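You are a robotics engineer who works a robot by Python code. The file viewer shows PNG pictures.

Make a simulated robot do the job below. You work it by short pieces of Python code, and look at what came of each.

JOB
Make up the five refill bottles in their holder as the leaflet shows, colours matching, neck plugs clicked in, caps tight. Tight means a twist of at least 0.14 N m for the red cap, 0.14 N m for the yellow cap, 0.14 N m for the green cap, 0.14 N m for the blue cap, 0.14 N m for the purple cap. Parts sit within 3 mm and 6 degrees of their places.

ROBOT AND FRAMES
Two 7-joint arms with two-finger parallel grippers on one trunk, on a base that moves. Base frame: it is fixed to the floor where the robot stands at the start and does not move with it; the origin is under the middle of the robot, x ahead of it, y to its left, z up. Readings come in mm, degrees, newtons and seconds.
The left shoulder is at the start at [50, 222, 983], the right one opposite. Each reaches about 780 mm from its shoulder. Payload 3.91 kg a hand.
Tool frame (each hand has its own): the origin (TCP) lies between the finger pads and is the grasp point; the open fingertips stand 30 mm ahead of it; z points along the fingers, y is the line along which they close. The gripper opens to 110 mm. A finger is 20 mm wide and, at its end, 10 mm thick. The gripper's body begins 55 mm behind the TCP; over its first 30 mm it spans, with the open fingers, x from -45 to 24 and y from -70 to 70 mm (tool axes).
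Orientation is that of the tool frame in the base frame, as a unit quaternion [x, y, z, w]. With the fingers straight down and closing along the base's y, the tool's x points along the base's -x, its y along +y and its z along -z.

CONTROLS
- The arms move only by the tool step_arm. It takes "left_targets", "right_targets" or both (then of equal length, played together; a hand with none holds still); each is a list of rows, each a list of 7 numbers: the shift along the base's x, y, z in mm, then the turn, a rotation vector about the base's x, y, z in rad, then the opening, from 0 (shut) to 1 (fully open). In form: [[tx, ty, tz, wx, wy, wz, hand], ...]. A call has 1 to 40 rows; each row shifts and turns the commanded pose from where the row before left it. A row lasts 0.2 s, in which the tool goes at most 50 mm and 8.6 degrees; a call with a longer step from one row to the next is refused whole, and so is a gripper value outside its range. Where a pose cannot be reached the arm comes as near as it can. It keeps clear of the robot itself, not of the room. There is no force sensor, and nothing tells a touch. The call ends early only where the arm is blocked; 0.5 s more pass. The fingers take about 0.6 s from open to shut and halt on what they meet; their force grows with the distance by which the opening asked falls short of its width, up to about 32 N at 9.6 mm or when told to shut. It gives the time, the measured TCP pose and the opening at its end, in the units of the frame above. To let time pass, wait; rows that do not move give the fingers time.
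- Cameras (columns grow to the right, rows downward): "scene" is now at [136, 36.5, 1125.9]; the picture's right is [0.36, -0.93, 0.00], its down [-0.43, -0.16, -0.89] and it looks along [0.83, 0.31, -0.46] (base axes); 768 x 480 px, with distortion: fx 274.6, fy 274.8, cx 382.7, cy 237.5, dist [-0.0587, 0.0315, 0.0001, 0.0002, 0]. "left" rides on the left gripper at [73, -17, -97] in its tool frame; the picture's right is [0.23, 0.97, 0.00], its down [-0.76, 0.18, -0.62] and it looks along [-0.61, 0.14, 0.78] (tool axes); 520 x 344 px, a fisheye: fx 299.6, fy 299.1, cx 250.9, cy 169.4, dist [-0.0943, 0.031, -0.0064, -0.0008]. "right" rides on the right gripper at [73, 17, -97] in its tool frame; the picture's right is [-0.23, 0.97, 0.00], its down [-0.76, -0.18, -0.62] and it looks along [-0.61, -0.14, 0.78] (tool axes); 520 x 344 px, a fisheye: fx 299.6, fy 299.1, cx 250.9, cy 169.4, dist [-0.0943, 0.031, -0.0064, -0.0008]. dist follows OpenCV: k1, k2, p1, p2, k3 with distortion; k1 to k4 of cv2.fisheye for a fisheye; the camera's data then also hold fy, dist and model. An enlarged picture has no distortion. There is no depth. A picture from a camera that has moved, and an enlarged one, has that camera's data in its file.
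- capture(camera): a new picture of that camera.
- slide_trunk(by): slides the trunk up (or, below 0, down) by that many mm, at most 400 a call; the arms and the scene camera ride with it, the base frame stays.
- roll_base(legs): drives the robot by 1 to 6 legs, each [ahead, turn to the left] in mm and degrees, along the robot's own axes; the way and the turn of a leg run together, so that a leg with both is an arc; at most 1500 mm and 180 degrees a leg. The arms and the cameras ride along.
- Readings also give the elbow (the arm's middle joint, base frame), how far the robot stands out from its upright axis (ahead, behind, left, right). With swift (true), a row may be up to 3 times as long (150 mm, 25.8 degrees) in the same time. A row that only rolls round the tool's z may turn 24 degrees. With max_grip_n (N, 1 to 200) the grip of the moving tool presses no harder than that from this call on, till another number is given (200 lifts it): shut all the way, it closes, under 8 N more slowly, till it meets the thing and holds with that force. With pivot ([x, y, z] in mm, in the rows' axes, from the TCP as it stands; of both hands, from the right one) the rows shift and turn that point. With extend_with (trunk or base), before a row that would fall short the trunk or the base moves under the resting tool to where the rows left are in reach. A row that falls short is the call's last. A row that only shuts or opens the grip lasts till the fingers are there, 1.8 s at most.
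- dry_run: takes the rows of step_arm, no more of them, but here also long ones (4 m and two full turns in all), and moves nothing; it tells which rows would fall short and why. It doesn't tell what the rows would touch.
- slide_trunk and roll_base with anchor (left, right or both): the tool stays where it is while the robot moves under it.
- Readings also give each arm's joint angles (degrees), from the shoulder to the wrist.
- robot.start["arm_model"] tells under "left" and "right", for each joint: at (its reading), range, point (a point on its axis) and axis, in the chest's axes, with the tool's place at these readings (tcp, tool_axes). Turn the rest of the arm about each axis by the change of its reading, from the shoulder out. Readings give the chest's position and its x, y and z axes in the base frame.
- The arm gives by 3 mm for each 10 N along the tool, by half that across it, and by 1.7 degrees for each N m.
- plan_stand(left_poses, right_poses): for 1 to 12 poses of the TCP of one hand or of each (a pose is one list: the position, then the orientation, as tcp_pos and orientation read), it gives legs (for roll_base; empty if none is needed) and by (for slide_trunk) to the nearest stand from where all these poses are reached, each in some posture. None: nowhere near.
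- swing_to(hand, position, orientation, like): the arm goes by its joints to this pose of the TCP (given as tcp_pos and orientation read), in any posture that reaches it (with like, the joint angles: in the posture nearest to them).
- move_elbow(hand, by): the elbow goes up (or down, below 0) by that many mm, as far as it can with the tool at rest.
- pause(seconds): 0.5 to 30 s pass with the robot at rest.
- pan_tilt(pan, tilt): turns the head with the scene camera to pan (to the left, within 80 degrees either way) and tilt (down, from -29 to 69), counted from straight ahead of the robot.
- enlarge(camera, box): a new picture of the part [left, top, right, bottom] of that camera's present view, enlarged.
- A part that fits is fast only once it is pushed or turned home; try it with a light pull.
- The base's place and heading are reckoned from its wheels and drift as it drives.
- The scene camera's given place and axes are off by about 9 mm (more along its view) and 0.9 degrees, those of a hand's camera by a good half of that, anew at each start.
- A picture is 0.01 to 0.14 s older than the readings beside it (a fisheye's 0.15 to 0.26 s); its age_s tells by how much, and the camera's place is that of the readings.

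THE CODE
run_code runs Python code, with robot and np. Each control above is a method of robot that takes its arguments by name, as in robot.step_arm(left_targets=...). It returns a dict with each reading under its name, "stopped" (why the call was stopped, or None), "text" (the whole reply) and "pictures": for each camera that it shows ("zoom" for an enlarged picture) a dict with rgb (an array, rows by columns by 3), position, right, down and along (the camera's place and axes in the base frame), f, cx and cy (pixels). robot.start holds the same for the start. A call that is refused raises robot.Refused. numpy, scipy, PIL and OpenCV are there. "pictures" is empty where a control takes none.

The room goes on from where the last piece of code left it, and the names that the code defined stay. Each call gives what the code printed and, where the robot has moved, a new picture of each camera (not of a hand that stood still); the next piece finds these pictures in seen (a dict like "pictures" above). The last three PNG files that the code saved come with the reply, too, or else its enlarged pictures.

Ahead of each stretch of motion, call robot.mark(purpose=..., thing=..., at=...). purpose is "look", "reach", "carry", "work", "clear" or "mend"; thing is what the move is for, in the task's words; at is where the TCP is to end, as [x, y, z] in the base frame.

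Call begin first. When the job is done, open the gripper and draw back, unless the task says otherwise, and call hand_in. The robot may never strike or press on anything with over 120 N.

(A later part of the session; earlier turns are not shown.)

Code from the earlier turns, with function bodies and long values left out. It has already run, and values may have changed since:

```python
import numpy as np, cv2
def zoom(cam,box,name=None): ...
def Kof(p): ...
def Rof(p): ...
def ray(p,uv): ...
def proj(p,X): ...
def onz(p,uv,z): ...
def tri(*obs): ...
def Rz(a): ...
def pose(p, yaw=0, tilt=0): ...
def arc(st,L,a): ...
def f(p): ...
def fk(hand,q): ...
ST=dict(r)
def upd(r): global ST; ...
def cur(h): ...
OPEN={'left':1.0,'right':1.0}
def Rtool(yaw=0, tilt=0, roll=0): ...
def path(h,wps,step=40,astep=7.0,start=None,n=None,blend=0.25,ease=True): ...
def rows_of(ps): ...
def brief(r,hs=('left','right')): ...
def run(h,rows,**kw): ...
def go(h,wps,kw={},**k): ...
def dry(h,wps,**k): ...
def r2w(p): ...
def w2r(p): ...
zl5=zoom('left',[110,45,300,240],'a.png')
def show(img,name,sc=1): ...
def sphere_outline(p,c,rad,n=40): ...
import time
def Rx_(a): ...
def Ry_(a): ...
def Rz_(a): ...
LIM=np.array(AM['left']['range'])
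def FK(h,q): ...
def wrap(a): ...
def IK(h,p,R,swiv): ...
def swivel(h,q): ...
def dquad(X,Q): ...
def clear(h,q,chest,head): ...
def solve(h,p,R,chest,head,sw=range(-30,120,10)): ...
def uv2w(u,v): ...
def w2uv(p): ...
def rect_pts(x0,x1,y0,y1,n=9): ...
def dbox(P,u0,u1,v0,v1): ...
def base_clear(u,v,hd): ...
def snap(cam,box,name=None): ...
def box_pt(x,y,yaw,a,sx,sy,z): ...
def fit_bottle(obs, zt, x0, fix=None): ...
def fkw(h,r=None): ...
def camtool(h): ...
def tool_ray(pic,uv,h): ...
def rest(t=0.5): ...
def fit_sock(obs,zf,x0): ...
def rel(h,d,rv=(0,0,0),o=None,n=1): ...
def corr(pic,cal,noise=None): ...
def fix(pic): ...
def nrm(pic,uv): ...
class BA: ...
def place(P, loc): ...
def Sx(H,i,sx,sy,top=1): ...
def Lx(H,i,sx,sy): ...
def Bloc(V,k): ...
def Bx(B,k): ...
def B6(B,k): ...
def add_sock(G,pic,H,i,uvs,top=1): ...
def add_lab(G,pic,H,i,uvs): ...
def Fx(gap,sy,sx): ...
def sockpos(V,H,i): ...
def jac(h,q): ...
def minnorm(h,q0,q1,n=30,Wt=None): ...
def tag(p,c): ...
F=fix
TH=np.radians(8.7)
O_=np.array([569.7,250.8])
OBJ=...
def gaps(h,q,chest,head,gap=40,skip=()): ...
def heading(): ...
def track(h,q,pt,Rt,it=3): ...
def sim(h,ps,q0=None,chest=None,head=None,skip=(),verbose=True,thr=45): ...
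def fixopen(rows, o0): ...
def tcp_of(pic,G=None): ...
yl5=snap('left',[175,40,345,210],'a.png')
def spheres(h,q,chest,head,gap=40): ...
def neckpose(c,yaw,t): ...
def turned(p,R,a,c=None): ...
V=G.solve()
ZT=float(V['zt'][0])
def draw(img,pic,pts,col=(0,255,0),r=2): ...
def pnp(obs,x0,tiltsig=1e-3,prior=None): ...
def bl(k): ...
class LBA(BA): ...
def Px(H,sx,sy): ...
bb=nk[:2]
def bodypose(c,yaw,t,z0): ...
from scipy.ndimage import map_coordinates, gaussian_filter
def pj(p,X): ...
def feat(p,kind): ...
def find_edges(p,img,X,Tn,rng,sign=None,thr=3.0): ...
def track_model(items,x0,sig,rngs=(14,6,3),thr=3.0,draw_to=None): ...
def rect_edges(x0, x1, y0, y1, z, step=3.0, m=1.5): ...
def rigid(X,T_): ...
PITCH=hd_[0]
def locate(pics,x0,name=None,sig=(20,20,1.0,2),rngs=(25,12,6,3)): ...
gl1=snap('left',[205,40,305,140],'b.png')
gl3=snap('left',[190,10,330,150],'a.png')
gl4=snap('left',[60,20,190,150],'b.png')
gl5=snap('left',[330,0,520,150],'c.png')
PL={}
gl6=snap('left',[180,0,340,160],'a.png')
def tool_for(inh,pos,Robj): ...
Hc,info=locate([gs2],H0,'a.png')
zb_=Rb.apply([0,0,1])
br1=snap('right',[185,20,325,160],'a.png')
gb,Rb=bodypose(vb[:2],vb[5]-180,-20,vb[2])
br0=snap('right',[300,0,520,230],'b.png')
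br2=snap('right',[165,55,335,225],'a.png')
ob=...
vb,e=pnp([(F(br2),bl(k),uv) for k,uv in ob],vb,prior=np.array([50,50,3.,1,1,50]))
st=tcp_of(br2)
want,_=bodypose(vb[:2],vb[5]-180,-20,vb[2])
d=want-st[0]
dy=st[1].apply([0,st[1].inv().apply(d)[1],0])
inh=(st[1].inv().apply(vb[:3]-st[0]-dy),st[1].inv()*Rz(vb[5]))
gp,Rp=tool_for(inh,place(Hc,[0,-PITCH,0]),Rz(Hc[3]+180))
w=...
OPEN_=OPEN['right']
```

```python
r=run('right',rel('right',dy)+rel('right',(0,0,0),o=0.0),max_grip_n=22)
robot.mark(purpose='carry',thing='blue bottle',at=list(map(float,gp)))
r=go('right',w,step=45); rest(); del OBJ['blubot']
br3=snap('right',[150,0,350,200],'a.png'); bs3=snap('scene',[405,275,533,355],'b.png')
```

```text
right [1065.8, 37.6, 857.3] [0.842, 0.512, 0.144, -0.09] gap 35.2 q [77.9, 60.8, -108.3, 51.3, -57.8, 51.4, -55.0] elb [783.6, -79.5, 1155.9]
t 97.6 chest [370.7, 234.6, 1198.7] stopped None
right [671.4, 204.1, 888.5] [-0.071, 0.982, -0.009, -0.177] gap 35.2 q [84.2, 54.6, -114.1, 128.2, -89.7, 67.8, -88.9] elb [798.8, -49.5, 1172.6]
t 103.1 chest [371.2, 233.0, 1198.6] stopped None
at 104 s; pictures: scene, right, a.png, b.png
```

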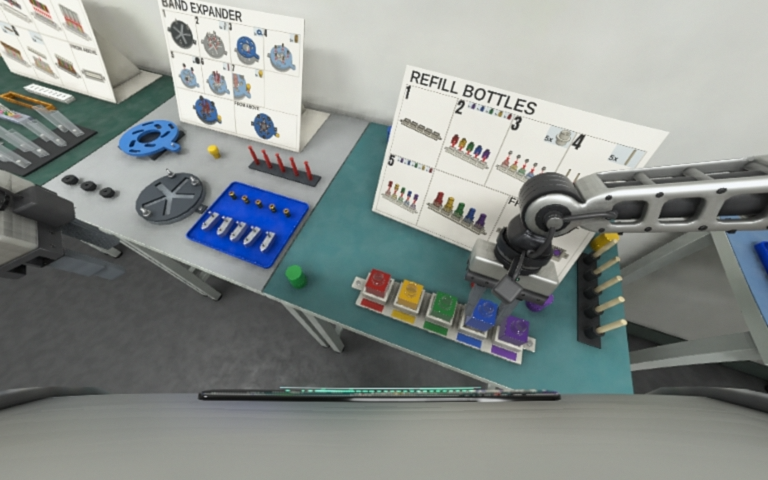

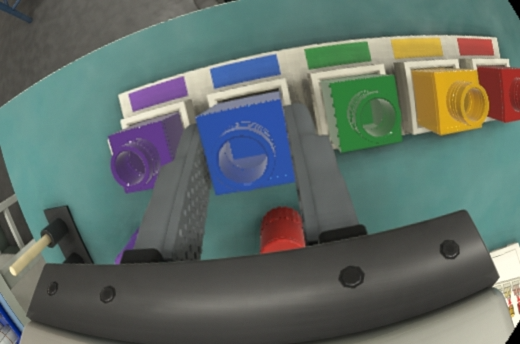

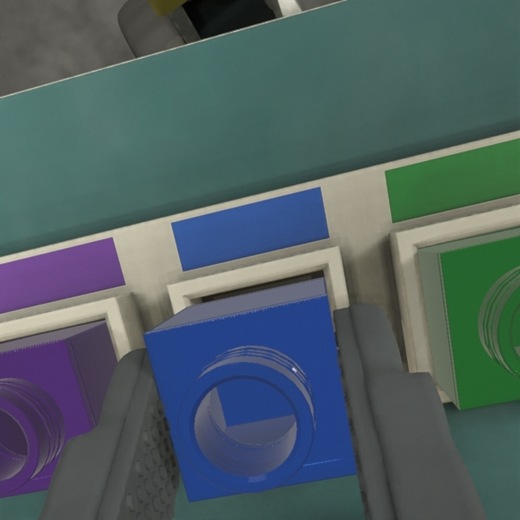

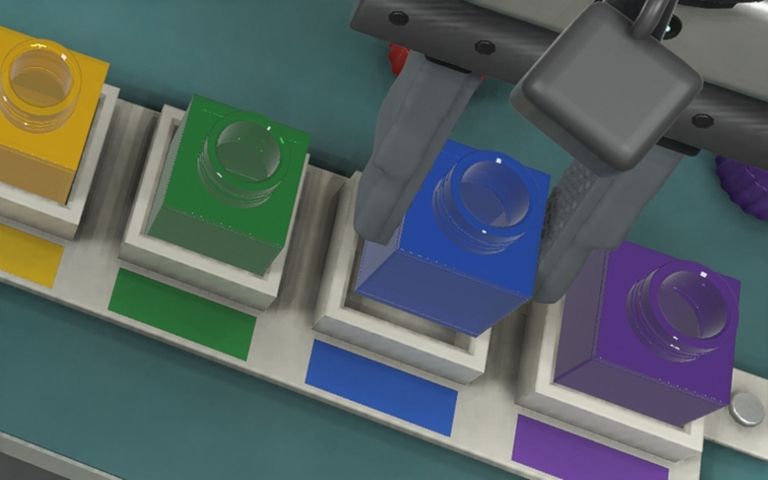

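```python
L=LBA(); L.par('H',Hc,[1.5,1.5,1,.2]); L.par('held',[663,205,832,0,0,8.5],[50,50,50,.7,.7,10])
add_lab(L,br3,'H',3,[(330,238),(184,271),(171,222),(321,187)]); add_lab(L,br3,'H',2,[None,(392,222),(385,170),None]); add_lab(L,br3,'H',4,[(126,284),None,None,(114,237)])
add_sock(L,br3,'H',3,[None,None,(166,284),(340,246)])
add_lab(L,bs3,'H',3,[(314,339),(458,391),(450,436),(304,383)]); add_lab(L,bs3,'H',2,[(120,267),(256,317),(247,361),(107,310)]); add_sock(L,bs3,'H',3,[None,None,(485,371),(321,314)])
for k,uv in [((-1,-1,1),(145,335)),((-1,1,1),(327,295)),((-1,1,0),(323,276)),((1,-1,1),(188,502)),((1,1,1),(358,474))]: L.add(br3,B6('held',k),uv)
for k,uv in [((-1,1,0),(356,291)),((-1,-1,0),(477,336)),((-1,-1,1),(531,297)),((1,-1,1),(551,176)),((-1,1,1),(397,249)),('neck',(493,193))]: L.add(bs3,B6('held',k),uv)
W=L.solve(); d=sockpos(W,'H',3)-W['held'][:3]; print('delta',d,W['H'][3]-W['held'][5])
```

```text
H [654.16 266.89 806.71   8.61] +- [0.67 0.68 0.76 0.16]
held [664.42 205.56 833.     0.03   0.24   7.93] +- [0.76 0.73 1.04 0.42 0.45 0.42]
rms 0.5539038608038307 [('(323, 276)', np.float64(1.3)), ('(321, 314)', np.float64(1.2)), ('(485, 371)', np.float64(1.0)), ('(145, 335)', np.float64(0.8)), ('(166, 284)', np.float64(0.8)), ('(358, 474)', np.float64(0.6))]
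delta [ -1.     0.24 -26.28] 0.6837300863613649
at 104 s; pictures: none, as the robot has not moved
```

```python
r=run('right',rel('right',(-0.95,0.25,-6.5),(0,0,np.radians(0.6)))+rel('right',(0,0,-16.5),n=3)+rel('right',(0,0,-3.5))); rest()
OBJ['sock3'][3]=867
br4=snap('right',[150,0,350,200],'a.png'); bs4=snap('scene',[405,275,533,355],'b.png')
```

```text
right [668.9, 205.9, 864.0] [-0.077, 0.982, -0.013, -0.173] gap 35.2 q [80.9, 52.6, -115.5, 125.8, -93.5, 65.7, -89.0] elb [798.9, -42.1, 1161.9]
t 104.7 chest [371.4, 233.1, 1198.7] stopped None
at 105 s; pictures: scene, right, a.png, b.png
```

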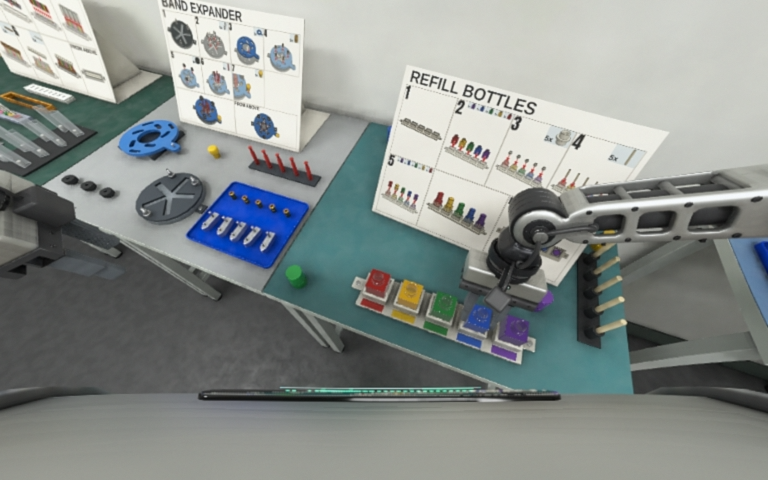

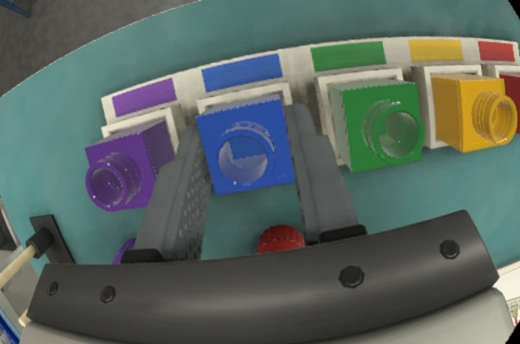

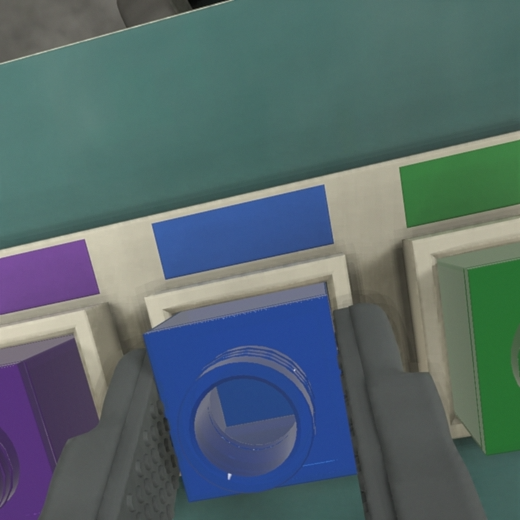

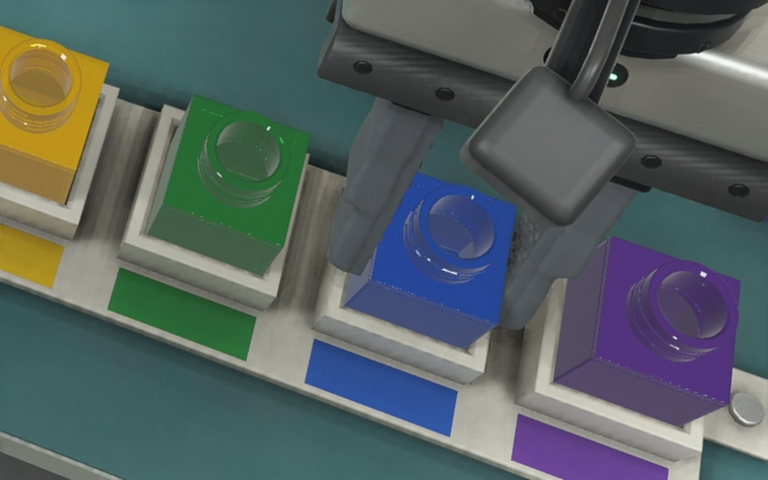

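```python
lg=snap('left',[0,0,200,200],'a.png')
lg2=snap('left',[0,0,60,344],'b.png')
show(gl4['rgb'][230:340,420:520],'c.png',6)
print(w2r(lg['position']))
```

```text
[ 224.36  462.68 1071.55]
at 105 s; pictures: a.png, b.png, c.png
```

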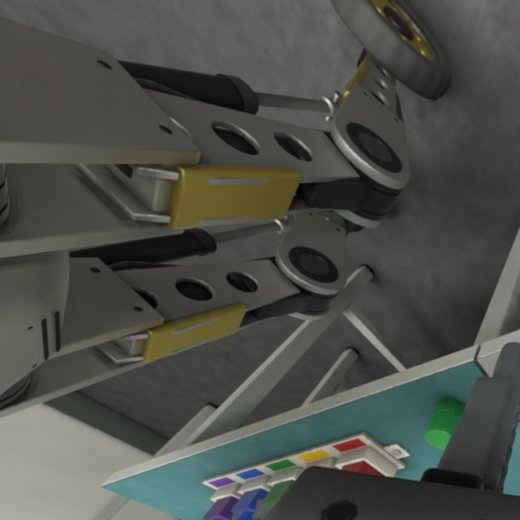

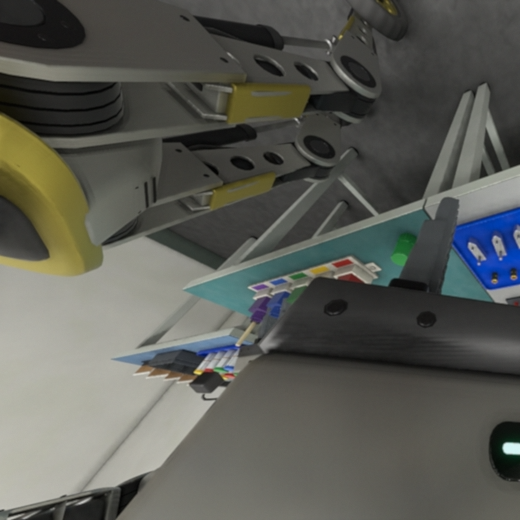

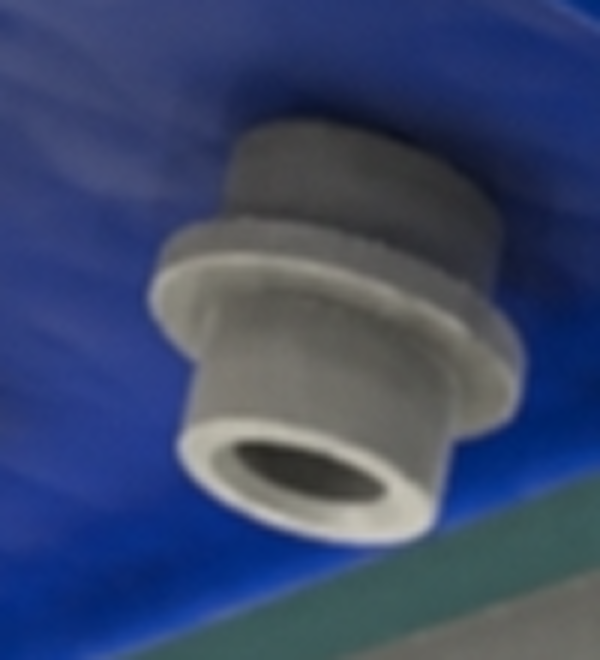

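```python
def inrobot(p,x,y,hd):
    q=dict(F(p)); R=Rz_(np.radians(hd)).T
    q.update(position=R@(q['position']-[x,y,0]),right=R@q['right'],down=R@q['down'],along=R@q['along']); return q
A_=inrobot(zl5,370.7,233.3,9.42); B_=inrobot(lg,371.3,233.3,heading()); B2=inrobot(lg2,371.3,233.3,heading())
for n,a,b in [('knee',(345,217),(373,148)),('screw1',(216,332),(104,64)),('screw2',(262,340),(166,129)),('corner',(283,340),(199,152)),('wheel',(281,97),(397,18)),('rknee',(365,360),(313,265))]: print(n,tri((A_,a),(B_,b)))
print('hip',tri((A_,(155,420)),(B2,(20,12))))
for uv in [(100,262),(85,200),(60,275)]:
    d=ray(B2,uv); print('pelvis',[np.round(B2['position']+d*(y-B2['position'][1])/d[1]) for y in(60,0,-60)])
# plug size from the side view
pF=F(gl4); c=PL[5]; D=np.linalg.norm(c-pF['position'])
def at(u,v): return (420+u/6,230+v/6)
def width(a,b): return np.arccos(ray(pF,at(*a))@ray(pF,at(*b)))*D
print('collar',width((178,440),(442,505)),'flange',width((148,293),(524,390)),'stem',width((228,165),(503,225)),'hole',width((236,452),(387,492)),'chamfer',width((210,448),(410,500)))
for n,(u,v) in dict(top=(310,476),flangetop=(336,342),bottom=(365,195)).items():
    d=ray(pF,at(u,v)); o=pF['position']; t=((c-o)[:2]@d[:2])/(d[:2]@d[:2]); print(n,(o+t*d)[2])
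```

```text
knee (array([ 96.25, 159.03, 457.53]), array([1.91, 1.91]))
screw1 (array([-16.21, 172.48, 697.19]), array([0.01, 0.01]))
screw2 (array([ 34.46, 177.53, 721.45]), array([0.38, 0.38]))
corner (array([ 54.04, 176.24, 720.06]), array([0.66, 0.66]))
wheel (array([-12.92, 220.04, 167.21]), array([1.56, 1.56]))
rknee (array([103.5 , -48.76, 495.34]), array([2.72, 2.72]))
hip (array([-61.58, 138.22, 785.76]), array([3.75, 3.75]))
pelvis [array([ 90.,  60., 942.]), array([ 71.,   0., 923.]), array([ 51., -60., 903.])]
pelvis [array([ 43.,  60., 891.]), array([ 17.,   0., 864.]), array([-10., -60., 836.])]
pelvis [array([ 82.,  60., 962.]), array([ 62.,   0., 946.]), array([ 41., -60., 929.])]
collar 16.377178479256948 flange 23.207220463046713 stem 16.747844027856548 hole 9.398511438928102 chamfer 12.437065745872264
top 825.6270766672222
flangetop 816.503415644744
bottom 806.3932853264387
at 105 s; pictures: none, as the robot has not moved
```

```python
for i in range(5): OBJ['sock%d'%i][2:]=[20,867]
BC=np.array([371.2,233.5])
def plugpose(c,yaw,t,ztip=818.0):
    R=Rtool(yaw,t); a=np.radians(abs(t)); off=(30*np.sin(a)-(10*np.cos(a)-2.5)*min(1,abs(t)/15))*np.sign(t); d=np.array([np.cos(np.radians(yaw)),np.sin(np.radians(yaw))])
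    return np.r_[np.array(c[:2])-d*off,ztip+30*np.cos(a)+10*np.sin(a)],R
for hd in(50,60,70):
  for cz in(1160,1200,1238):
    line=[]
    for n in range(1,6):
        best=None; ch=np.r_[BC,cz]; Cm=Rz_(np.radians(hd+8.7))
        for yaw,t in[(9,0),(9,5),(9,10),(9,-4),(99,8),(-81,8)]:
            p,R=plugpose(PL[n],yaw,t)
            for sw in range(-30,45,10):
                for q in IK('right',Cm.T@(p-ch),Cm.T@R.as_matrix(),sw):
                    mg=np.minimum(q-LIM[:,0],LIM[:,1]-q)[:4].min()
                    d=gaps('right',q,ch,hd+8.7,40); s_=min(d['leaf'],d['wall']*2,d['strut'])
                    if mg>12 and(best is None or s_>best[0]): best=(s_,d['leaf'],d['wall'],yaw,t,sw,*q[:4])
        line.append(np.round(best).astype(int) if best else None)
    print(hd,cz); [print('   ',l) for l in line]
```

```text
50 1160
    [ 14  14  31   9   5  30 -52 113  -5  65]
    [ 12  12  47   9   5  20 -54 123 -11  71]
    None
    None
    None
50 1200
    None
    None
    [ -22    7  -11    9   -4   40   82   59 -135   31]
    None
    [  -6   -6   -3    9   -4   40   80   44 -135   24]
50 1238
    [  17   17   25    9    0   40   80   69 -134   46]
    None
    [   5   12    2    9    0   40   74   58 -129   32]
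    [  13   13   11    9   -4   40   78   55 -133   36]
    [   0    0   10    9    0   40   75   44 -132   25]
60 1160
    [ 29  29  25   9   0   0 -49 116 -38  62]
    [ 25  25  27   9  -4  20 -40 112 -27  65]
    [ 23  23  15   9  10  10 -45 118 -31  69]
    [ 24  24  24   9   0  20 -51 117 -15  65]
    None
60 1200
    [ 29  29  25   9   0  20 -51 104 -19  57]
    [ 27  27  25  99   8  10 -51 111 -27  65]
    [ 25  25  15   9  10  20 -54 110 -15  64]
    [ 15  15  37   9  10  20 -54 115 -14  72]
    None
60 1238
    [  23   23   11    9   -4   40   61   82 -114   44]
    [ 12  12  53   9  10  20 -53 106 -17  72]
    [  18   24    9    9    5   40   81   79 -135   51]
    [  21   24   11    9   -4   40   80   72 -134   47]
    [  18   18   10    9    0   40   80   63 -134   43]
70 1160
    [ 29  29  25   9   0   0 -19 108 -70  62]
    [ 29  29  27   9  -4   0 151  68 120  67]
    [ 25  25  15   9  10   0 151  67 121  70]
    [ 26  26  24   9   0 -10 131  60 133  68]
    [ 23  23  17   9   5  10 -45 117 -32  68]
70 1200
    [ 33  33  25   9   0 -10 -46 105 -52  58]
    [ 33  33  27   9  -4   0 -40 106 -48  62]
    [ 29  29  15   9  10   0 140  72 131  66]
    [ 30  30  24   9   0  20 -33 103 -37  63]
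    [ 25  25  17   9   5  20 -53 109 -16  64]
70 1238
    [ 31  31  31   9   5   0 -40  99 -50  59]
    [ 31  31  27   9  -4  20 -21  95 -50  56]
    [ 28  28  15   9  10  20 -20  96 -51  60]
    [ 29  29  24   9   0  30 -54  95  -9  58]
    [  20   24   10    9    0   40   79   80 -132   50]
at 105 s; pictures: none, as the robot has not moved
```

```python
OPEN_=OPEN['right']; OPEN['right']=0.32
def U(u,v,z): return np.r_[uv2w(u,v),z]
ch=np.r_[BC,1202]; cc=np.r_[BC,0]
hd=70; Cm=Rz_(np.radians(hd+8.7))
for n,sk in[(1,4),(4,2),(5,0)]:
    p,R=plugpose(PL[n],9,4); u,v=w2uv(p)
    for sw in(0,20):
      for q in IK('right',Cm.T@(p-ch),Cm.T@R.as_matrix(),sw):
        if q[0]>100: continue
        print('plug',n,'sw',sw,np.round(q))
        w=[(p+[0,0,60],),(U(u+3,v,1000),),(U(u,v,1125),),(U(330,v,1125),),(U(250,30,1050),Rtool(30,4))]
        ps=path('right',w,start=(p,R)); print('   out ',end=''); q1,*_=sim('right',ps,q0=q,chest=ch,head=hd+8.7)
        st=turned(ps[-1][0],ps[-1][1],-hd,cc); s_=sockpos(V,'HA',sk)
        print('   turn',end=' '); sim('right',path('right',[(s_+[0,0,140],Rtool(9,4)),(s_+[0,0,92],)],start=st),q0=q1,chest=ch,head=8.7,thr=20)
        dd=-240*Cm[:,0]; st=(ps[-1][0]+dd,ps[-1][1])
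        print('   back',end=' '); sim('right',path('right',[(s_+[0,0,140],Rtool(9,4)),(s_+[0,0,92],)],start=st),q0=q1,chest=ch+dd,head=hd+8.7,thr=20)
OPEN['right']=OPEN_
```

```text
plug 1 sw 0 [-24. 104. -65.  63.   2.  36. 164.]
   out rows 19 end q [-10. 174. -60. 144.  16.  22. 154.] swiv -5 margins [ 43. -27.  53.  -0. 148.  51.   9.] err 0.0 {'leaf': (23, 3), 'wall': (27, 4)}
   turn rows 11 end q [-49. 192.  16. 135.  32. -10. 168.] swiv 4 margins [ 17. -47.  89. -10. 131.  94.   4.] err 0.0 {'sock3': (9, 10), 'sock4': (3, 10)}
   back rows 7 end q [-45. 144. -14. 146.  36. -28. 181.] swiv 16 margins [ 21. -26.  89.  -8. 123.  87.  -9.] err 0.0 {'sock3': (9, 6), 'sock4': (3, 6)}
plug 1 sw 20 [ 23. 102. -94.  63. 151. -38.   1.]
   out rows 19 end q [  8. 163. -56. 144. 142. -27.  26.] swiv 17 margins [ 74. -20.  54.  -0.  14.  47. 146.] err 0.0 {'leaf': (23, 3), 'wall': (27, 4)}
   turn rows 11 end q [-47. 202.  12. 135. 155.   9.  49.] swiv -6 margins [ 19. -55.  93. -10.   9.  90. 123.] err 0.0 {'sock3': (9, 10), 'sock4': (3, 10)}
   back rows 7 end q [-52. 167. -19. 146. 167.  22.  60.] swiv -9 margins [ 14. -22.  92.  -8.  -3.  91. 112.] err 0.0 {'sock3': (9, 6), 'sock4': (3, 6)}
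plug 4 sw 20 [-26. 104. -44.  68. 148. -36.  17.]
   out rows 17 end q [  3. 166. -57. 144. 156. -23.  13.] swiv 10 margins [ 41. -21.  79.  -0.   2.  53. 156.] err 0.0 {'leaf': (13, 3), 'wall': (26, 4)}
   turn rows 14 end q [-41. 215.  30. 120. 180.  -5.  44.] swiv -3 margins [ 25. -68.  92. -13. -17.  93. 128.] err 0.0 {'sock1': (9, 13), 'sock2': (3, 13), 'sock3': (12, 13)}
   back rows 9 end q [-51. 178.  -7. 127. 189.  -0.  54.] swiv -4 margins [ 15. -32.  92.  -2. -25.  93. 118.] err 0.0 {'sock1': (9, 8), 'sock2': (3, 8), 'sock3': (12, 8)}
plug 4 sw 20 [ -26.  104.  -44.   68.  -32.   36. -163.]
   out rows 17 end q [   3.  166.  -57.  144.  -24.   23. -167.] swiv 10 margins [ 41. -21.  79.  -0. 133.  53.   0.] err 0.0 {'leaf': (13, 3), 'wall': (26, 4)}
   turn rows 14 end q [ -41.  215.   30.  120.    0.    5. -136.] swiv -3 margins [ 25. -68.  92. -13. 140.  93.   6.] err 0.0 {'sock1': (9, 13), 'sock2': (3, 13), 'sock3': (12, 13)}
   back rows 9 end q [ -51.  178.   -7.  127.    9.    0. -126.] swiv -4 margins [ 15. -32.  92.  -2. 141.  93.   7.] err 0.0 {'sock1': (9, 8), 'sock2': (3, 8), 'sock3': (12, 8)}
plug 5 sw 20 [-55. 109. -14.  62. 149. -39.  22.]
   out rows 17 end q [  7. 164. -56. 144. 146. -26.  23.] swiv 15 margins [ 15. -18.  91.  -0.   6.  50. 143.] err 0.0 {'leaf': (19, 3), 'wall': (13, 4)}
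   turn rows 17 end q [-41. 226.  38.  97. 175. -22.  61.] swiv -1 margins [ 25. -79.  92. -15. -12.  88. 109.] err 0.0 {'sock0': (3, 16), 'sock1': (11, 16)}
   back rows 12 end q [-57. 184.  -2. 101. 180. -21.  72.] swiv -4 margins [  9. -37.  93.  -1. -16.  89. 100.] err 0.0 {'sock0': (3, 11), 'sock1': (11, 11)}
plug 5 sw 20 [ -55.  109.  -14.   62.  -31.   39. -158.]
   out rows 17 end q [   7.  164.  -56.  144.  -34.   26. -157.] swiv 15 margins [ 15. -18.  91.  -0. 130.  50.  10.] err 0.0 {'leaf': (19, 3), 'wall': (13, 4)}
   turn rows 17 end q [ -41.  226.   38.   97.   -5.   22. -119.] swiv -1 margins [ 25. -79.  92. -15. 130.  88.  16.] err 0.0 {'sock0': (3, 16), 'sock1': (11, 16)}
   back rows 12 end q [ -57.  184.   -2.  101.    0.   21. -108.] swiv -4 margins [  9. -37.  93.  -1. 131.  89.  17.] err 0.0 {'sock0': (3, 11), 'sock1': (11, 11)}
at 105 s; pictures: none, as the robot has not moved
```

```python
OPEN_=OPEN['right']; OPEN['right']=0.32
ch=np.r_[BC,1238]
for hd in(62,70,78):
  Cm=Rz_(np.radians(hd+8.7))
  for n,sk in[(1,4),(4,2),(5,0)]:
    p,R=plugpose(PL[n],9,0); u,v=w2uv(p)
    for sw in(25,30,35,40):
      qs=[q for q in IK('right',Cm.T@(p-ch),Cm.T@R.as_matrix(),sw) if 30<q[0]<110 and -140<q[2]<-60]
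      if not qs: continue
      for q in qs:
        print(hd,'plug',n,'sw',sw,np.round(q),round(gaps('right',q,ch,hd+8.7)['leaf']))
        w=[(p+[0,0,60],),(U(u+3,v,1000),),(U(u,v,1125),),(U(330,v,1125),),(U(270,60,1060),)]
        ps=path('right',w,start=(p,R)); print('   out ',end=''); q1,*_=sim('right',ps,q0=q,chest=ch,head=hd+8.7)
        st=turned(ps[-1][0],ps[-1][1],-hd,cc); s_=sockpos(V,'HA',sk)
        print('   turn',end=' '); sim('right',path('right',[(s_+[0,0,140],Rtool(9,0)),(s_+[0,0,92],)],start=st),q0=q1,chest=ch,head=8.7,thr=0)
      break
OPEN['right']=OPEN_
```

```text
62 plug 1 sw 40 [  47.   88. -100.   52.  129.  -50.   11.] 22
   out rows 19 end q [ 55. 106. -57. 133.  96. -83.  91.] swiv 81 margins [104.   7.  48.  11.  37.  22.  81.] err 0.0 {'leaf': (28, 0), 'wall': (22, 4)}
   turn rows 12 end q [ 46.  44. -78. 128.  54. -93.  79.] swiv 110 margins [112.  42.  69.   2.  69.  16.  79.] err 0.0 {}
62 plug 1 sw 40 [  47.   88. -100.   52.  -51.   50. -169.] 22
   out rows 19 end q [ 55. 106. -57. 133. -84.  83. -89.] swiv 81 margins [104.   7.  48.  11.  80.  22.   4.] err 0.0 {'leaf': (28, 0), 'wall': (22, 4)}
   turn rows 12 end q [  46.   44.  -78.  128. -126.   93. -101.] swiv 110 margins [112.  42.  69.   2.  38.  16.  71.] err 0.0 {}
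62 plug 5 sw 40 [  81.   67. -134.   45.  131.  -53.   27.] 20
   out rows 16 end q [ 142.  109. -131.  133.   86. -107.   91.] swiv 107 margins [24. 38.  8. 11. 35. -3. 81.] err 0.0 {'leaf': (26, 3), 'wall': (8, 4)}
   turn rows 16 end q [  93.  -15. -122.   92.   92.  -58.  106.] swiv 64 margins [28.  8.  2.  0. 68.  9. 45.] err 0.0 {}
62 plug 5 sw 40 [  81.   67. -134.   45.  -49.   53. -153.] 20
   out rows 16 end q [ 142.  109. -131.  133.  -94.  107.  -89.] swiv 107 margins [24. 38.  8. 11. 69. -3. 20.] err 0.0 {'leaf': (26, 3), 'wall': (8, 4)}
   turn rows 16 end q [  93.  -15. -122.   92.  -88.   58.  -74.] swiv 64 margins [28.  8.  2.  0. 70.  9. 84.] err 0.0 {}
70 plug 1 sw 25 [  70.   95. -137.   51.  147.  -46.    1.] 29
   out rows 19 end q [ 49. 125. -62. 136. 101. -70.  85.] swiv 67 margins [100.  -7.  14.   8.  23.  28.  87.] err 0.0 {'leaf': (30, 3), 'wall': (22, 4)}
   turn rows 13 end q [ 42.  43. -73. 128.  52. -96.  77.] swiv 114 margins [107.  23.  74.  -3.  64.  13.  78.] err 0.0 {}
70 plug 5 sw 40 [  79.   80. -132.   50.  129.  -50.   26.] 24
   out rows 16 end q [ 116.  120. -104.  136.   87. -105.   87.] swiv 105 margins [51. 27. 15.  8. 38. -2. 85.] err 0.0 {'leaf': (26, 3), 'wall': (8, 4)}
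   turn rows 17 end q [  84.  -11. -114.   92.   83.  -68.  105.] swiv 77 margins [54. 12. 26. -7. 77. 11. 39.] err 0.0 {}
70 plug 5 sw 40 [  79.   80. -132.   50.  -51.   50. -154.] 24
   out rows 16 end q [ 116.  120. -104.  136.  -93.  105.  -93.] swiv 105 margins [51. 27. 15.  8. 64. -2. 20.] err 0.0 {'leaf': (26, 3), 'wall': (8, 4)}
   turn rows 17 end q [  84.  -11. -114.   92.  -97.   68.  -75.] swiv 77 margins [54. 12. 26. -7. 65. 11. 80.] err 0.0 {}
78 plug 4 sw 25 [  56.   97. -123.   57.  145.  -42.   11.] 29
   out rows 17 end q [ 39. 143. -69. 138. 109. -53.  74.] swiv 49 margins [105.  -9.  27.   6.  23.  36.  98.] err 0.0 {'leaf': (20, 3), 'wall': (21, 4)}
   turn rows 15 end q [  39.   16.  -72.  115.   45. -107.   83.] swiv 132 margins [ 77.   4.  75. -12.  56.  -5.  61.] err 0.1 {}
78 plug 4 sw 25 [  56.   97. -123.   57.  -35.   42. -169.] 29
   out rows 17 end q [  39.  143.  -69.  138.  -71.   53. -106.] swiv 49 margins [105.  -9.  27.   6.  93.  36.   5.] err 0.0 {'leaf': (20, 3), 'wall': (21, 4)}
   turn rows 15 end q [  39.   16.  -72.  115. -135.  107.  -97.] swiv 132 margins [ 77.   4.  75. -12.  29.  -5.  67.] err 0.1 {}
at 105 s; pictures: none, as the robot has not moved
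```

```python
HP=66+8.7; chP=np.r_[BC,1238]
def RW(p,hd): return Rz_(np.radians(hd))@np.array(p,float)+np.r_[BC,0]
OPEN_=OPEN['right']; OPEN['right']=0.32
carry=np.array([300,-290,1000.]); 
def over(n,yaw=9,t=0,udesc=None):
    p,R=plugpose(PL[n],yaw,t); u,v=w2uv(p); ud=udesc or u
    return [(U(255,v*0.4+80,1095),Rtool(yaw*.5+4+10,t)),(U(340,v*0.8+15,1130),R),(U(ud-25,v,1130),),(U(ud,v,1085),),(U(ud,v,960),),(p+[0,0,45],),(p,)]
for n in (1,2,3,4,5):
    p,R=plugpose(PL[n],9,0); Cm=Rz_(np.radians(HP))
    for sw in (30,36,42):
        qs=[q for q in IK('right',Cm.T@(p-chP),Cm.T@R.as_matrix(),sw) if 20<q[0]<110 and q[5]>0]
        if not qs: continue
        w=over(n); w=w[::-1][1:]+[(RW(carry,HP),Rtool(35,0))]
        print(n,sw,np.round(qs[0]),round(gaps('right',qs[0],chP,HP)['leaf']),end='  '); sim('right',path('right',w,start=(p,R)),q0=qs[0],chest=chP,head=HP)
OPEN['right']=OPEN_
p,R=cur('right')
q,*_=sim('right',path('right',[(p+[8,0,60],),(RW(carry-[0,0,36],heading()),Rtool(35-46,0))]))
```

```text
2 42 [  74.   93. -125.   62.  -58.   47. -159.] 19  rows 21 end q [ 71.  80. -81. 135. -99.  85. -86.] swiv 89 margins [87. 17. 23.  4. 65. 15. 14.] err 0.0 {'leaf': (8, 3), 'wall': (40, 0)}
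3 30 [  76.   82. -139.   45.  -38.   50. -172.] 30  rows 21 end q [  98.   80. -110.  135.  -98.   80.  -85.] swiv 83 margins [60. 23.  8.  4. 62. -1.  3.] err 0.0 {'leaf': (35, 0), 'wall': (2, 0)}
3 36 [  62.   84. -119.   45.  -45.   51. -169.] 28  rows 21 end q [ 78.  80. -88. 135. -99.  84. -86.] swiv 87 margins [81. 21. 29.  4. 65. 11.  4.] err 0.0 {'leaf': (33, 0), 'wall': (2, 0)}
3 42 [  41.   84.  -92.   45.  -51.   53. -167.] 25  rows 21 end q [  45.   78.  -54.  135. -101.   90.  -87.] swiv 94 margins [108.  13.  55.   4.  63.  23.   6.] err 0.0 {'leaf': (31, 0), 'wall': (2, 0)}
4 42 [  84.   85. -136.   57.  -56.   49. -155.] 24  rows 20 end q [  99.   80. -112.  135.  -98.   80.  -85.] swiv 83 margins [58. 29. 12.  6. 65. -1. 18.] err 0.0 {'leaf': (18, 3), 'wall': (24, 5)}
5 36 [  84.   72. -141.   48.  -46.   50. -154.] 24  rows 20 end q [ 129.   74. -144.  135.  -94.   71.  -84.] swiv 74 margins [25. 36.  2.  8. 64. -8. 19.] err 0.0 {'leaf': (24, 3), 'wall': (10, 0)}
5 42 [  79.   74. -130.   48.  -52.   52. -152.] 22  rows 20 end q [ 113.   78. -126.  135.  -96.   77.  -85.] swiv 80 margins [42. 38. 16.  8. 67. -2. 21.] err 0.0 {'leaf': (24, 3), 'wall': (10, 0)}
rows 8 end q [  99.   80. -110.  135.  -97.   81.  -85.] swiv 84 margins [71. 67. 32.  9. 67. 34. 83.] err 0.0 {'sock2': (20, 0), 'sock3': (-24, 0), 'sock4': (26, 0)}
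at 105 s; pictures: none, as the robot has not moved
```

```python
def wallmap(p,u,vs,zs):
    Vv,Zz=np.meshgrid(vs,zs); xy=O_+u*np.array([np.cos(TH),np.sin(TH)])+Vv[...,None]*np.array([-np.sin(TH),np.cos(TH)])
    X=np.dstack([xy,Zz]).reshape(-1,3); q=F(p); uv=pj(q,X); front=((X-q['position'])@q['along'])>0
    a=p['rgb'].astype(float); g=a.mean(2); sat=(a.max(2)-a.min(2))/(a.max(2)+1); good=((g>110)&(sat<0.16)).astype(float)
    good=cv2.erode(good,np.ones((15,15)))
    m=map_coordinates(good,[uv[:,1],uv[:,0]],order=1,cval=0)*front; v=map_coordinates(g,[uv[:,1],uv[:,0]],order=1,cval=0)
    return v.reshape(Vv.shape),(m>0.99).reshape(Vv.shape)
def hp(v,m,s1=2,s2=9):
    m=m.astype(float); f=lambda s: gaussian_filter(v*m,s)/(gaussian_filter(m,s)+1e-9)
    return f(s1)-f(s2)
for nm,a,b,vs,zs in [('gl3-gl6',gl3,gl6,np.arange(-60,200,1.),np.arange(825,960,1.)),('gl5-gl1',gl5,gl1,np.arange(50,400,1.5),np.arange(825,980,1.5)),('gl4-br0',gl4,br0,np.arange(-400,50,2.),np.arange(825,1050,2.)),('gl5-yl5',gl5,yl5,np.arange(100,400,1.),np.arange(820,950,1.))]:
    o=[]
    for u in range(570,640,4):
        A,ma=wallmap(a,u,vs,zs); B,mb=wallmap(b,u,vs,zs); m=cv2.erode((ma&mb).astype(np.uint8),np.ones((9,9)))>0
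        o.append(np.corrcoef(hp(A,ma&mb)[m],hp(B,ma&mb)[m])[0,1] if m.sum()>200 else 0)
    print(nm,m.sum(),np.round(o,2),570+4*int(np.argmax(o)))
```

```text
gl3-gl6 1488 [0.78 0.86 0.9  0.91 0.93 0.95 0.97 0.97 0.96 0.96 0.95 0.9  0.8  0.64 0.57 0.56 0.53 0.54] 598
gl5-gl1 1494 [0.68 0.81 0.86 0.86 0.86 0.86 0.87 0.86 0.84 0.77 0.63 0.48 0.41 0.38 0.39 0.4  0.42 0.44] 594
gl4-br0 2130 [ 0.32  0.19  0.23  0.56  0.91  0.91  0.82  0.46  0.27  0.2   0.19  0.27  0.28  0.21  0.08  0.02 -0.01  0.03] 590
gl5-yl5 339 [0.7  0.67 0.8  0.88 0.87 0.87 0.86 0.83 0.77 0.73 0.73 0.71 0.71 0.71 0.66 0.63 0.63 0.61] 582
at 105 s; pictures: none, as the robot has not moved
```

```python
def jac(h,q):
    s=1 if h=='left' else -1; a=np.radians(q); p,R,S,E,W,R3,R4=FK(h,q)
    R1=Ry_(-a[0]); R5=R4@Rz_(s*a[4])
    ax=np.array([[0,-1,0],s*R1[:,0],s*R3[:,2],-R3[:,1],s*R4[:,2],-R5[:,1],-s*R[:,2]]); pt=np.array([S,S,S,E,W,W,W])
    return np.vstack([np.cross(ax,p-pt).T,ax.T*300])*np.pi/180
def fetch_wps(c,x):
    yaw,t,u1,v1,z1,t1,v2,du,t2=x
    p,R=plugpose(c,yaw,t); u,v=w2uv(p)
    return [(U(u1,v1,z1),Rtool(yaw*.5+17,t1)),(U(345,v2,1128),Rtool(yaw,t2)),(U(u+du-25,v,1128),Rtool(yaw,(t+t2)/2)),(U(u+du,v,1085),R),(U(u+du,v,960),),(p+[0,0,42],),(p,)]
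def score(h,ps,q0,chest,head):
    q,mg,wo,err=sim(h,ps,q0=q0,chest=chest,head=head,verbose=False)
    mg=mg.copy(); mg[3]+=6
    return min(wo['leaf'][0],wo['strut'][0],wo['wall'][0]*1.6,mg.min()*2.6)+0.02*(wo['leaf'][0]+wo['wall'][0])-err*5
def tune(c,q0,start,chest,head,x0=None,n=120,seed=0,yawr=(-25,12)):
    rs=np.random.RandomState(seed); u,v=w2uv(c)
    x=np.array([-5,3,265,v*.4+70,1085,10,v*.8+15,0,10.] if x0 is None else x0,float)
    lo=np.array([yawr[0],0,200,-200,1040,0,-250,-5,0]); hi=np.array([yawr[1],9,300,220,1130,25,150,20,25]); sd=np.array([6,2,15,30,15,5,30,4,5.])
    f=lambda x: score('right',path('right',fetch_wps(c,x),start=start,step=48),q0,chest,head)
    b=f(x)
    for i in range(n):
        y=np.clip(x+sd*rs.randn(9)*(rs.rand(9)<0.4)*(1.3-i/n),lo,hi); s=f(y)
        if s>b: b,x=s,y
    return x,b
OPEN_=OPEN['right']; OPEN['right']=0.32
qc=q.copy(); t0=time.time(); XF={}
for n,hd in[(4,62),(1,62),(2,62),(3,62),(5,62),(5,69)]:
    HP=hd+8.7; st=(RW(carry,HP),Rtool(HP-40,0))
    x,b=tune(PL[n],qc,st,chP,HP); XF[n,hd]=x; print(n,hd,np.round(x),round(b,1),end=' ')
    sim('right',path('right',fetch_wps(PL[n],x),start=st,step=48),q0=qc,chest=chP,head=HP)
OPEN['right']=OPEN_; print(time.time()-t0)
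```

```text
4 62 [ -10.    1.  265.   11. 1084.    0.  125.   -0.    9.] 21.9 rows 20 end q [  80.   80. -129.   56.  -61.   50. -132.] swiv 46 margins [59. 35. 18.  5. 64.  8. 40.] err 0.0 {'leaf': (21, 19), 'wall': (27, 19)}
1 62 [   7.    2.  257.  -77. 1040.    0. -141.    2.   11.] 15.7 rows 19 end q [  86.   89. -141.   55.  -51.   46. -166.] swiv 38 margins [69.  8.  6.  1. 66. 11.  6.] err 0.0 {'leaf': (23, 18), 'wall': (25, 14)}
2 62 [  12.    1.  244.  -26. 1040.    0.   24.   10.   11.] 17.9 rows 19 end q [  90.   89. -139.   62.  -61.   48. -159.] swiv 45 margins [63. 23.  8.  1. 64.  9. 13.] err 0.0 {'leaf': (17, 18), 'wall': (31, 14)}
3 62 [   3.    9.  282.  -80. 1054.    0.   69.    0.   10.] 21.7 rows 22 end q [  82.   85. -133.   58.  -63.   41. -147.] swiv 43 margins [65. 13. 14.  3. 61.  9. 25.] err 0.0 {'leaf': (21, 21), 'wall': (14, 21)}
5 62 [  10.    3.  235.  220. 1087.    0.   91.   -1.   21.] 16.6 rows 18 end q [  75.   71. -120.   50.  -64.   52. -147.] swiv 50 margins [54. 50. 27. 11. 60. 11. 25.] err 0.0 {'leaf': (16, 17), 'wall': (14, 17)}
5 69 [   2.    4.  260.  103. 1093.    0.  150.    1.   10.] 21.7 rows 18 end q [  82.   81. -133.   56.  -60.   47. -139.] swiv 43 margins [58. 42. 14.  8. 61.  8. 33.] err 0.0 {'leaf': (21, 14), 'wall': (14, 14)}
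121.90237855911255
at 105 s; pictures: none, as the robot has not moved
```

```python
p,R=cur('right'); pk=RW(carry-[0,0,36],heading()); Rk=Rtool(heading()-40,0)
robot.mark(purpose='clear',thing='blue bottle',at=list(map(float,pk)))
r=run('right',rel('right',(0,0,0),o=0.43))
r=go('right',[(p+[6,1,30],),(p+[16,-2,62],),(pk,Rk)],step=40)
robot.mark(purpose='reach',thing='neck plug',at=list(map(float,plugpose(PL[4],-10,1)[0])))
r=upd(robot.slide_trunk(by=35)); print(r['chest position'],r['trunk travel left (down, up)'],r['stands out'])
rest()
cA=snap('scene',[350,245,550,370],'a.png'); print(locate([cA],Hc))
edge=onz(F(snap('scene',[0,0,768,480])),[(0,0)],ZT)
```

```text
right [668.7, 204.4, 861.4] [-0.078, 0.982, -0.011, -0.174] gap 47.3 q [80.5, 52.7, -115.7, 125.8, -93.9, 65.2, -89.2] elb [799.0, -39.6, 1157.2]
t 105.8 chest [371.2, 233.2, 1198.6] stopped None
right [774.2, 127.3, 965.1] [0.095, 0.995, -0.001, 0.0] gap 47.3 q [96.7, 79.5, -108.3, 134.5, -97.4, 80.9, -84.6] elb [729.2, -154.2, 1205.2]
t 107.9 chest [372.4, 234.3, 1201.4] stopped None
[371.6, 233.4, 1235.4] [-478.0, 5.0] [355.0, 293.0, 575.0, 575.0]
(array([653.7 , 266.34, 806.61,   8.6 ]), 'n=180 inl=180 rms=0.33')
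at 109 s; pictures: scene, right, left, a.png
```

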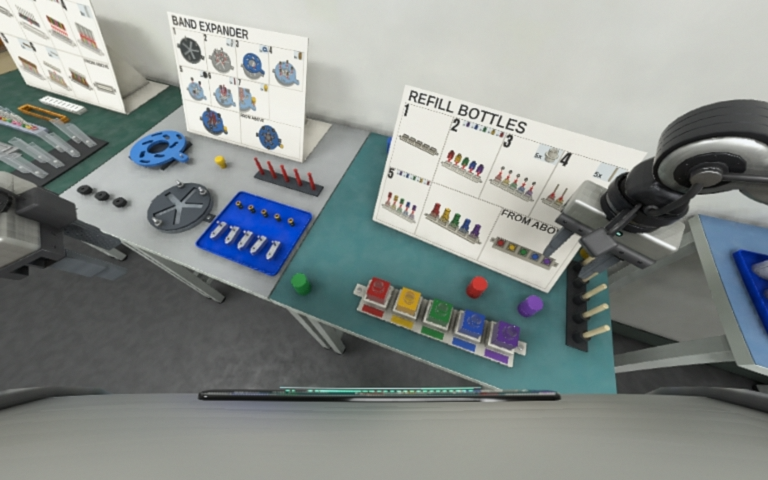

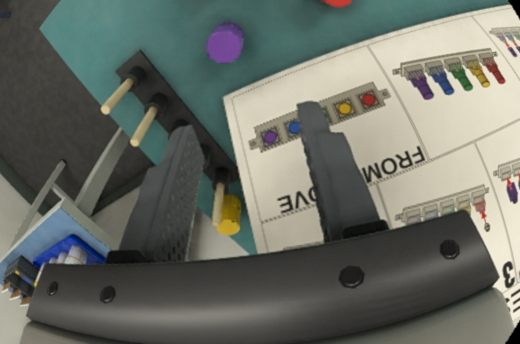

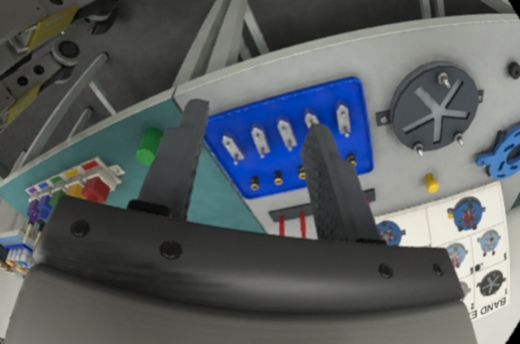

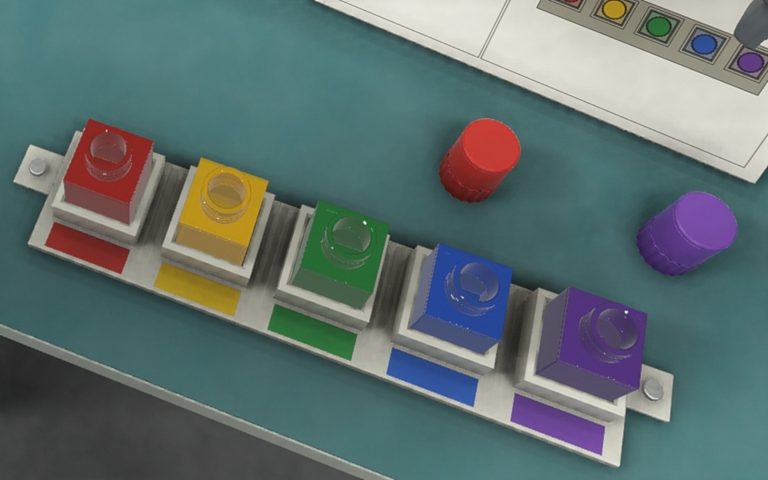

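```python
print([w2uv(X) for X in onz(F(cA),[(0,323),(200,403),(388,479)],ZT)], w2uv(BC), heading())
r=upd(robot.roll_base(legs=[[0,70.7-heading()]])); print(r['robot x, y, heading'],r['stopped'],r['stands out']); rest(); brief(ST)
cB=snap('scene',[440,290,640,415]); print(locate([cB],Hc,'a.png'))
```

```text
[array([  1.33, 154.65]), array([ 0.78, 45.49]), array([ -0.04, -49.82])] [-198.83   12.92] 29.097454747405656
[371.1, 236.4, 45.7] stopped in leg 1: the robot was blocked (the scanner: something stands in the base's way); the commanded pose is now the measured one [355.0, 293.0, 575.0, 575.0]
left [291.0, 720.2, 1022.0] [0.083, 0.993, -0.004, 0.088] gap 49.4 q [63.9, 104.7, -74.0, 126.2, 95.0, -70.1, -34.1] elb [6.5, 597.1, 1270.3]
right [788.4, 244.7, 999.5] [-0.049, 0.999, -0.002, 0.001] gap 47.3 q [98.3, 79.4, -109.9, 134.5, -97.2, 80.7, -84.6] elb [822.4, -37.1, 1239.1]
t 115.0 chest [371.5, 233.4, 1235.5] stopped None
(array([653.13, 265.86, 806.4 ,   8.46]), 'n=95 inl=93 rms=0.38')
at 115 s; pictures: scene, right, left, a.png
```

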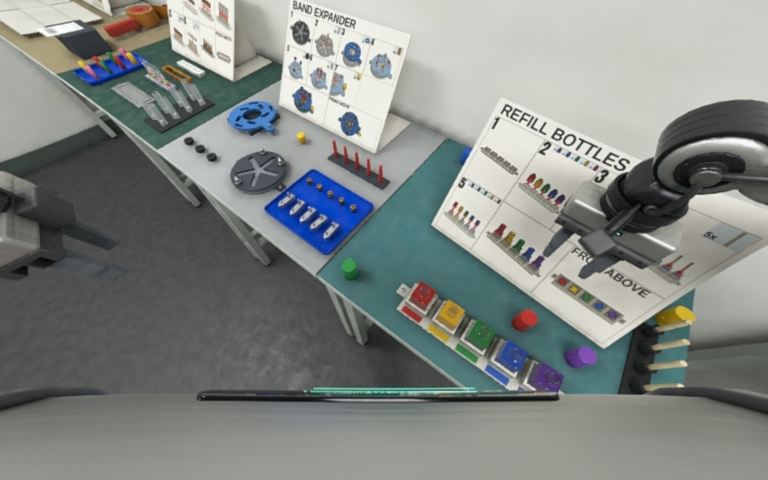

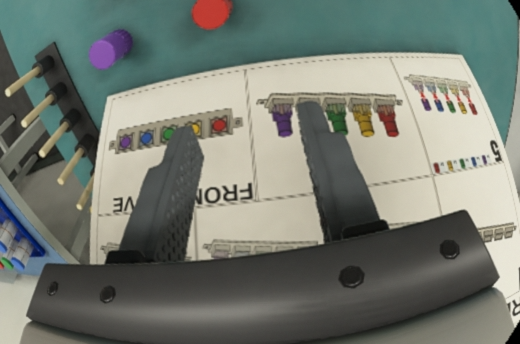

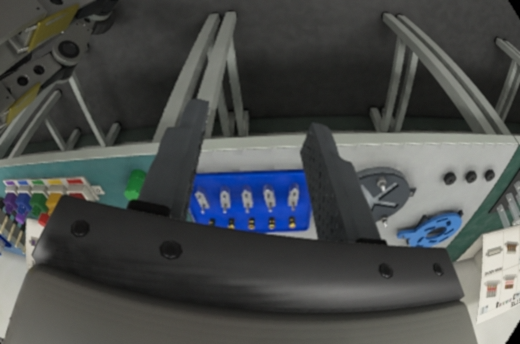

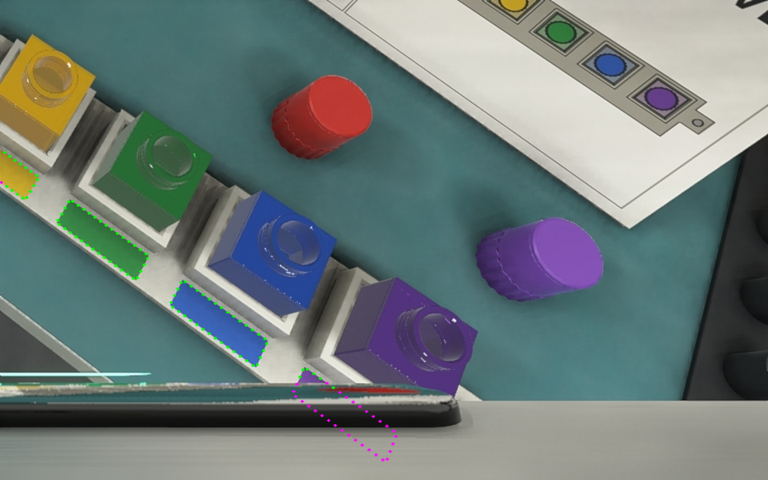

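```python
lg3=snap('left',[0,0,160,200],'a.png')
lg4=snap('left',[0,0,60,344],'b.png')
def best_for(h,c,ch,hd,tilts,yaws,sws=(60,80,100),rolls=(0,180)):
    Cm=Rz_(np.radians(hd)); out={}
    for t in tilts:
        b=(-99,)
        for yaw in yaws:
            for ro in rolls:
                p,R=plugpose(c,yaw,t); R=R*Rz(ro); pc=Cm.T@(p-ch); Rc=Cm.T@R.as_matrix()
                for sw in sws:
                    qs=IK(h,pc,Rc,sw)
                    qs=[q for q in qs if q[3]>30 and np.minimum(q-LIM[:,0],LIM[:,1]-q).min()>6]
                    if not qs: continue
                    d=gaps(h,qs[0],ch,hd,36); s_=min(d['leaf'],d['strut']*1.3,d['wall']*2.2,d['table']*1.5,d['blucap']*1.5,d['yelcap']*1.5,d['wick4'],d['exp'])
                    if s_>b[0]: b=(round(s_),yaw,ro,sw)
        out[t]=b
    return out
t0=time.time()
for vb_ in(-150,-250,-350):
  for cz in(1050,1150):
    ch=np.r_[uv2w(-199,vb_),cz]
    print('R base v',vb_,'z',cz)
    for n in(2,3,4): print('   ',n,best_for('right',PL[n],ch,35+8.7,(35,45,55),(45,60,75,90)))
for vb_ in(150,250):
  for cz in(1050,1150):
    ch=np.r_[uv2w(-199,vb_),cz]
    print('L base v',vb_,'z',cz)
    for n in(5,4): print('   ',n,best_for('left',PL[n],ch,-35+8.7,(45,55,65),(-30,-45,-60,-75)))
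print(time.time()-t0)
```

```text
R base v -150 z 1050
    2 {35: (29, 90, 180, 100), 45: (53, 90, 180, 100), 55: (58, 90, 180, 100)}
    3 {35: (17, 75, 0, 100), 45: (32, 75, 180, 100), 55: (36, 75, 180, 60)}
    4 {35: (-12, 90, 180, 100), 45: (14, 90, 180, 100), 55: (36, 90, 180, 100)}
R base v -150 z 1150
    2 {35: (14, 90, 180, 100), 45: (38, 90, 0, 100), 55: (58, 90, 180, 100)}
    3 {35: (-1, 75, 0, 100), 45: (23, 75, 0, 100), 55: (36, 75, 180, 80)}
    4 {35: (-31, 75, 0, 100), 45: (-10, 75, 180, 100), 55: (10, 75, 0, 100)}
R base v -250 z 1050
    2 {35: (36, 90, 0, 100), 45: (63, 90, 180, 100), 55: (58, 90, 180, 100)}
    3 {35: (19, 75, 0, 100), 45: (32, 75, 180, 100), 55: (42, 60, 180, 100)}
    4 {35: (-16, 75, 180, 100), 45: (13, 75, 180, 100), 55: (42, 90, 180, 100)}
R base v -250 z 1150
    2 {35: (18, 90, 180, 100), 45: (46, 90, 0, 100), 55: (58, 90, 180, 100)}
    3 {35: (-8, 60, 180, 100), 45: (28, 75, 180, 100), 55: (36, 75, 180, 60)}
    4 {35: (-38, 60, 180, 60), 45: (-9, 75, 0, 100), 55: (14, 75, 180, 100)}
R base v -350 z 1050
    2 {35: (18, 75, 0, 100), 45: (43, 75, 180, 100), 55: (58, 90, 180, 100)}
    3 {35: (-99,), 45: (22, 60, 0, 100), 55: (41, 60, 180, 100)}
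    4 {35: (-99,), 45: (-40, 45, 180, 60), 55: (3, 60, 180, 100)}
R base v -350 z 1150
    2 {35: (-14, 60, 0, 100), 45: (31, 75, 180, 100), 55: (33, 75, 180, 100)}
    3 {35: (-99,), 45: (-99,), 55: (24, 60, 180, 100)}
    4 {35: (-99,), 45: (-99,), 55: (-99,)}
L base v 150 z 1050
    5 {45: (4, -75, 180, 100), 55: (22, -60, 180, 100), 65: (25, -60, 180, 60)}
    4 {45: (-36, -75, 180, 60), 55: (-21, -75, 180, 100), 65: (-3, -75, 180, 100)}
L base v 150 z 1150
    5 {45: (-10, -60, 0, 100), 55: (9, -60, 0, 100), 65: (24, -60, 180, 100)}
    4 {45: (-38, -45, 0, 60), 55: (-38, -30, 180, 60), 65: (-30, -60, 180, 100)}
L base v 250 z 1050
    5 {45: (3, -60, 180, 100), 55: (26, -60, 180, 100), 65: (25, -60, 180, 60)}
    4 {45: (-37, -45, 180, 100), 55: (-28, -60, 0, 100), 65: (-10, -60, 180, 100)}
L base v 250 z 1150
    5 {45: (-28, -45, 0, 100), 55: (9, -60, 0, 100), 65: (25, -60, 180, 80)}
    4 {45: (-99,), 55: (-36, -45, 180, 60), 65: (-44, -45, 180, 100)}
5.392727375030518
at 115 s; pictures: a.png, b.png
```

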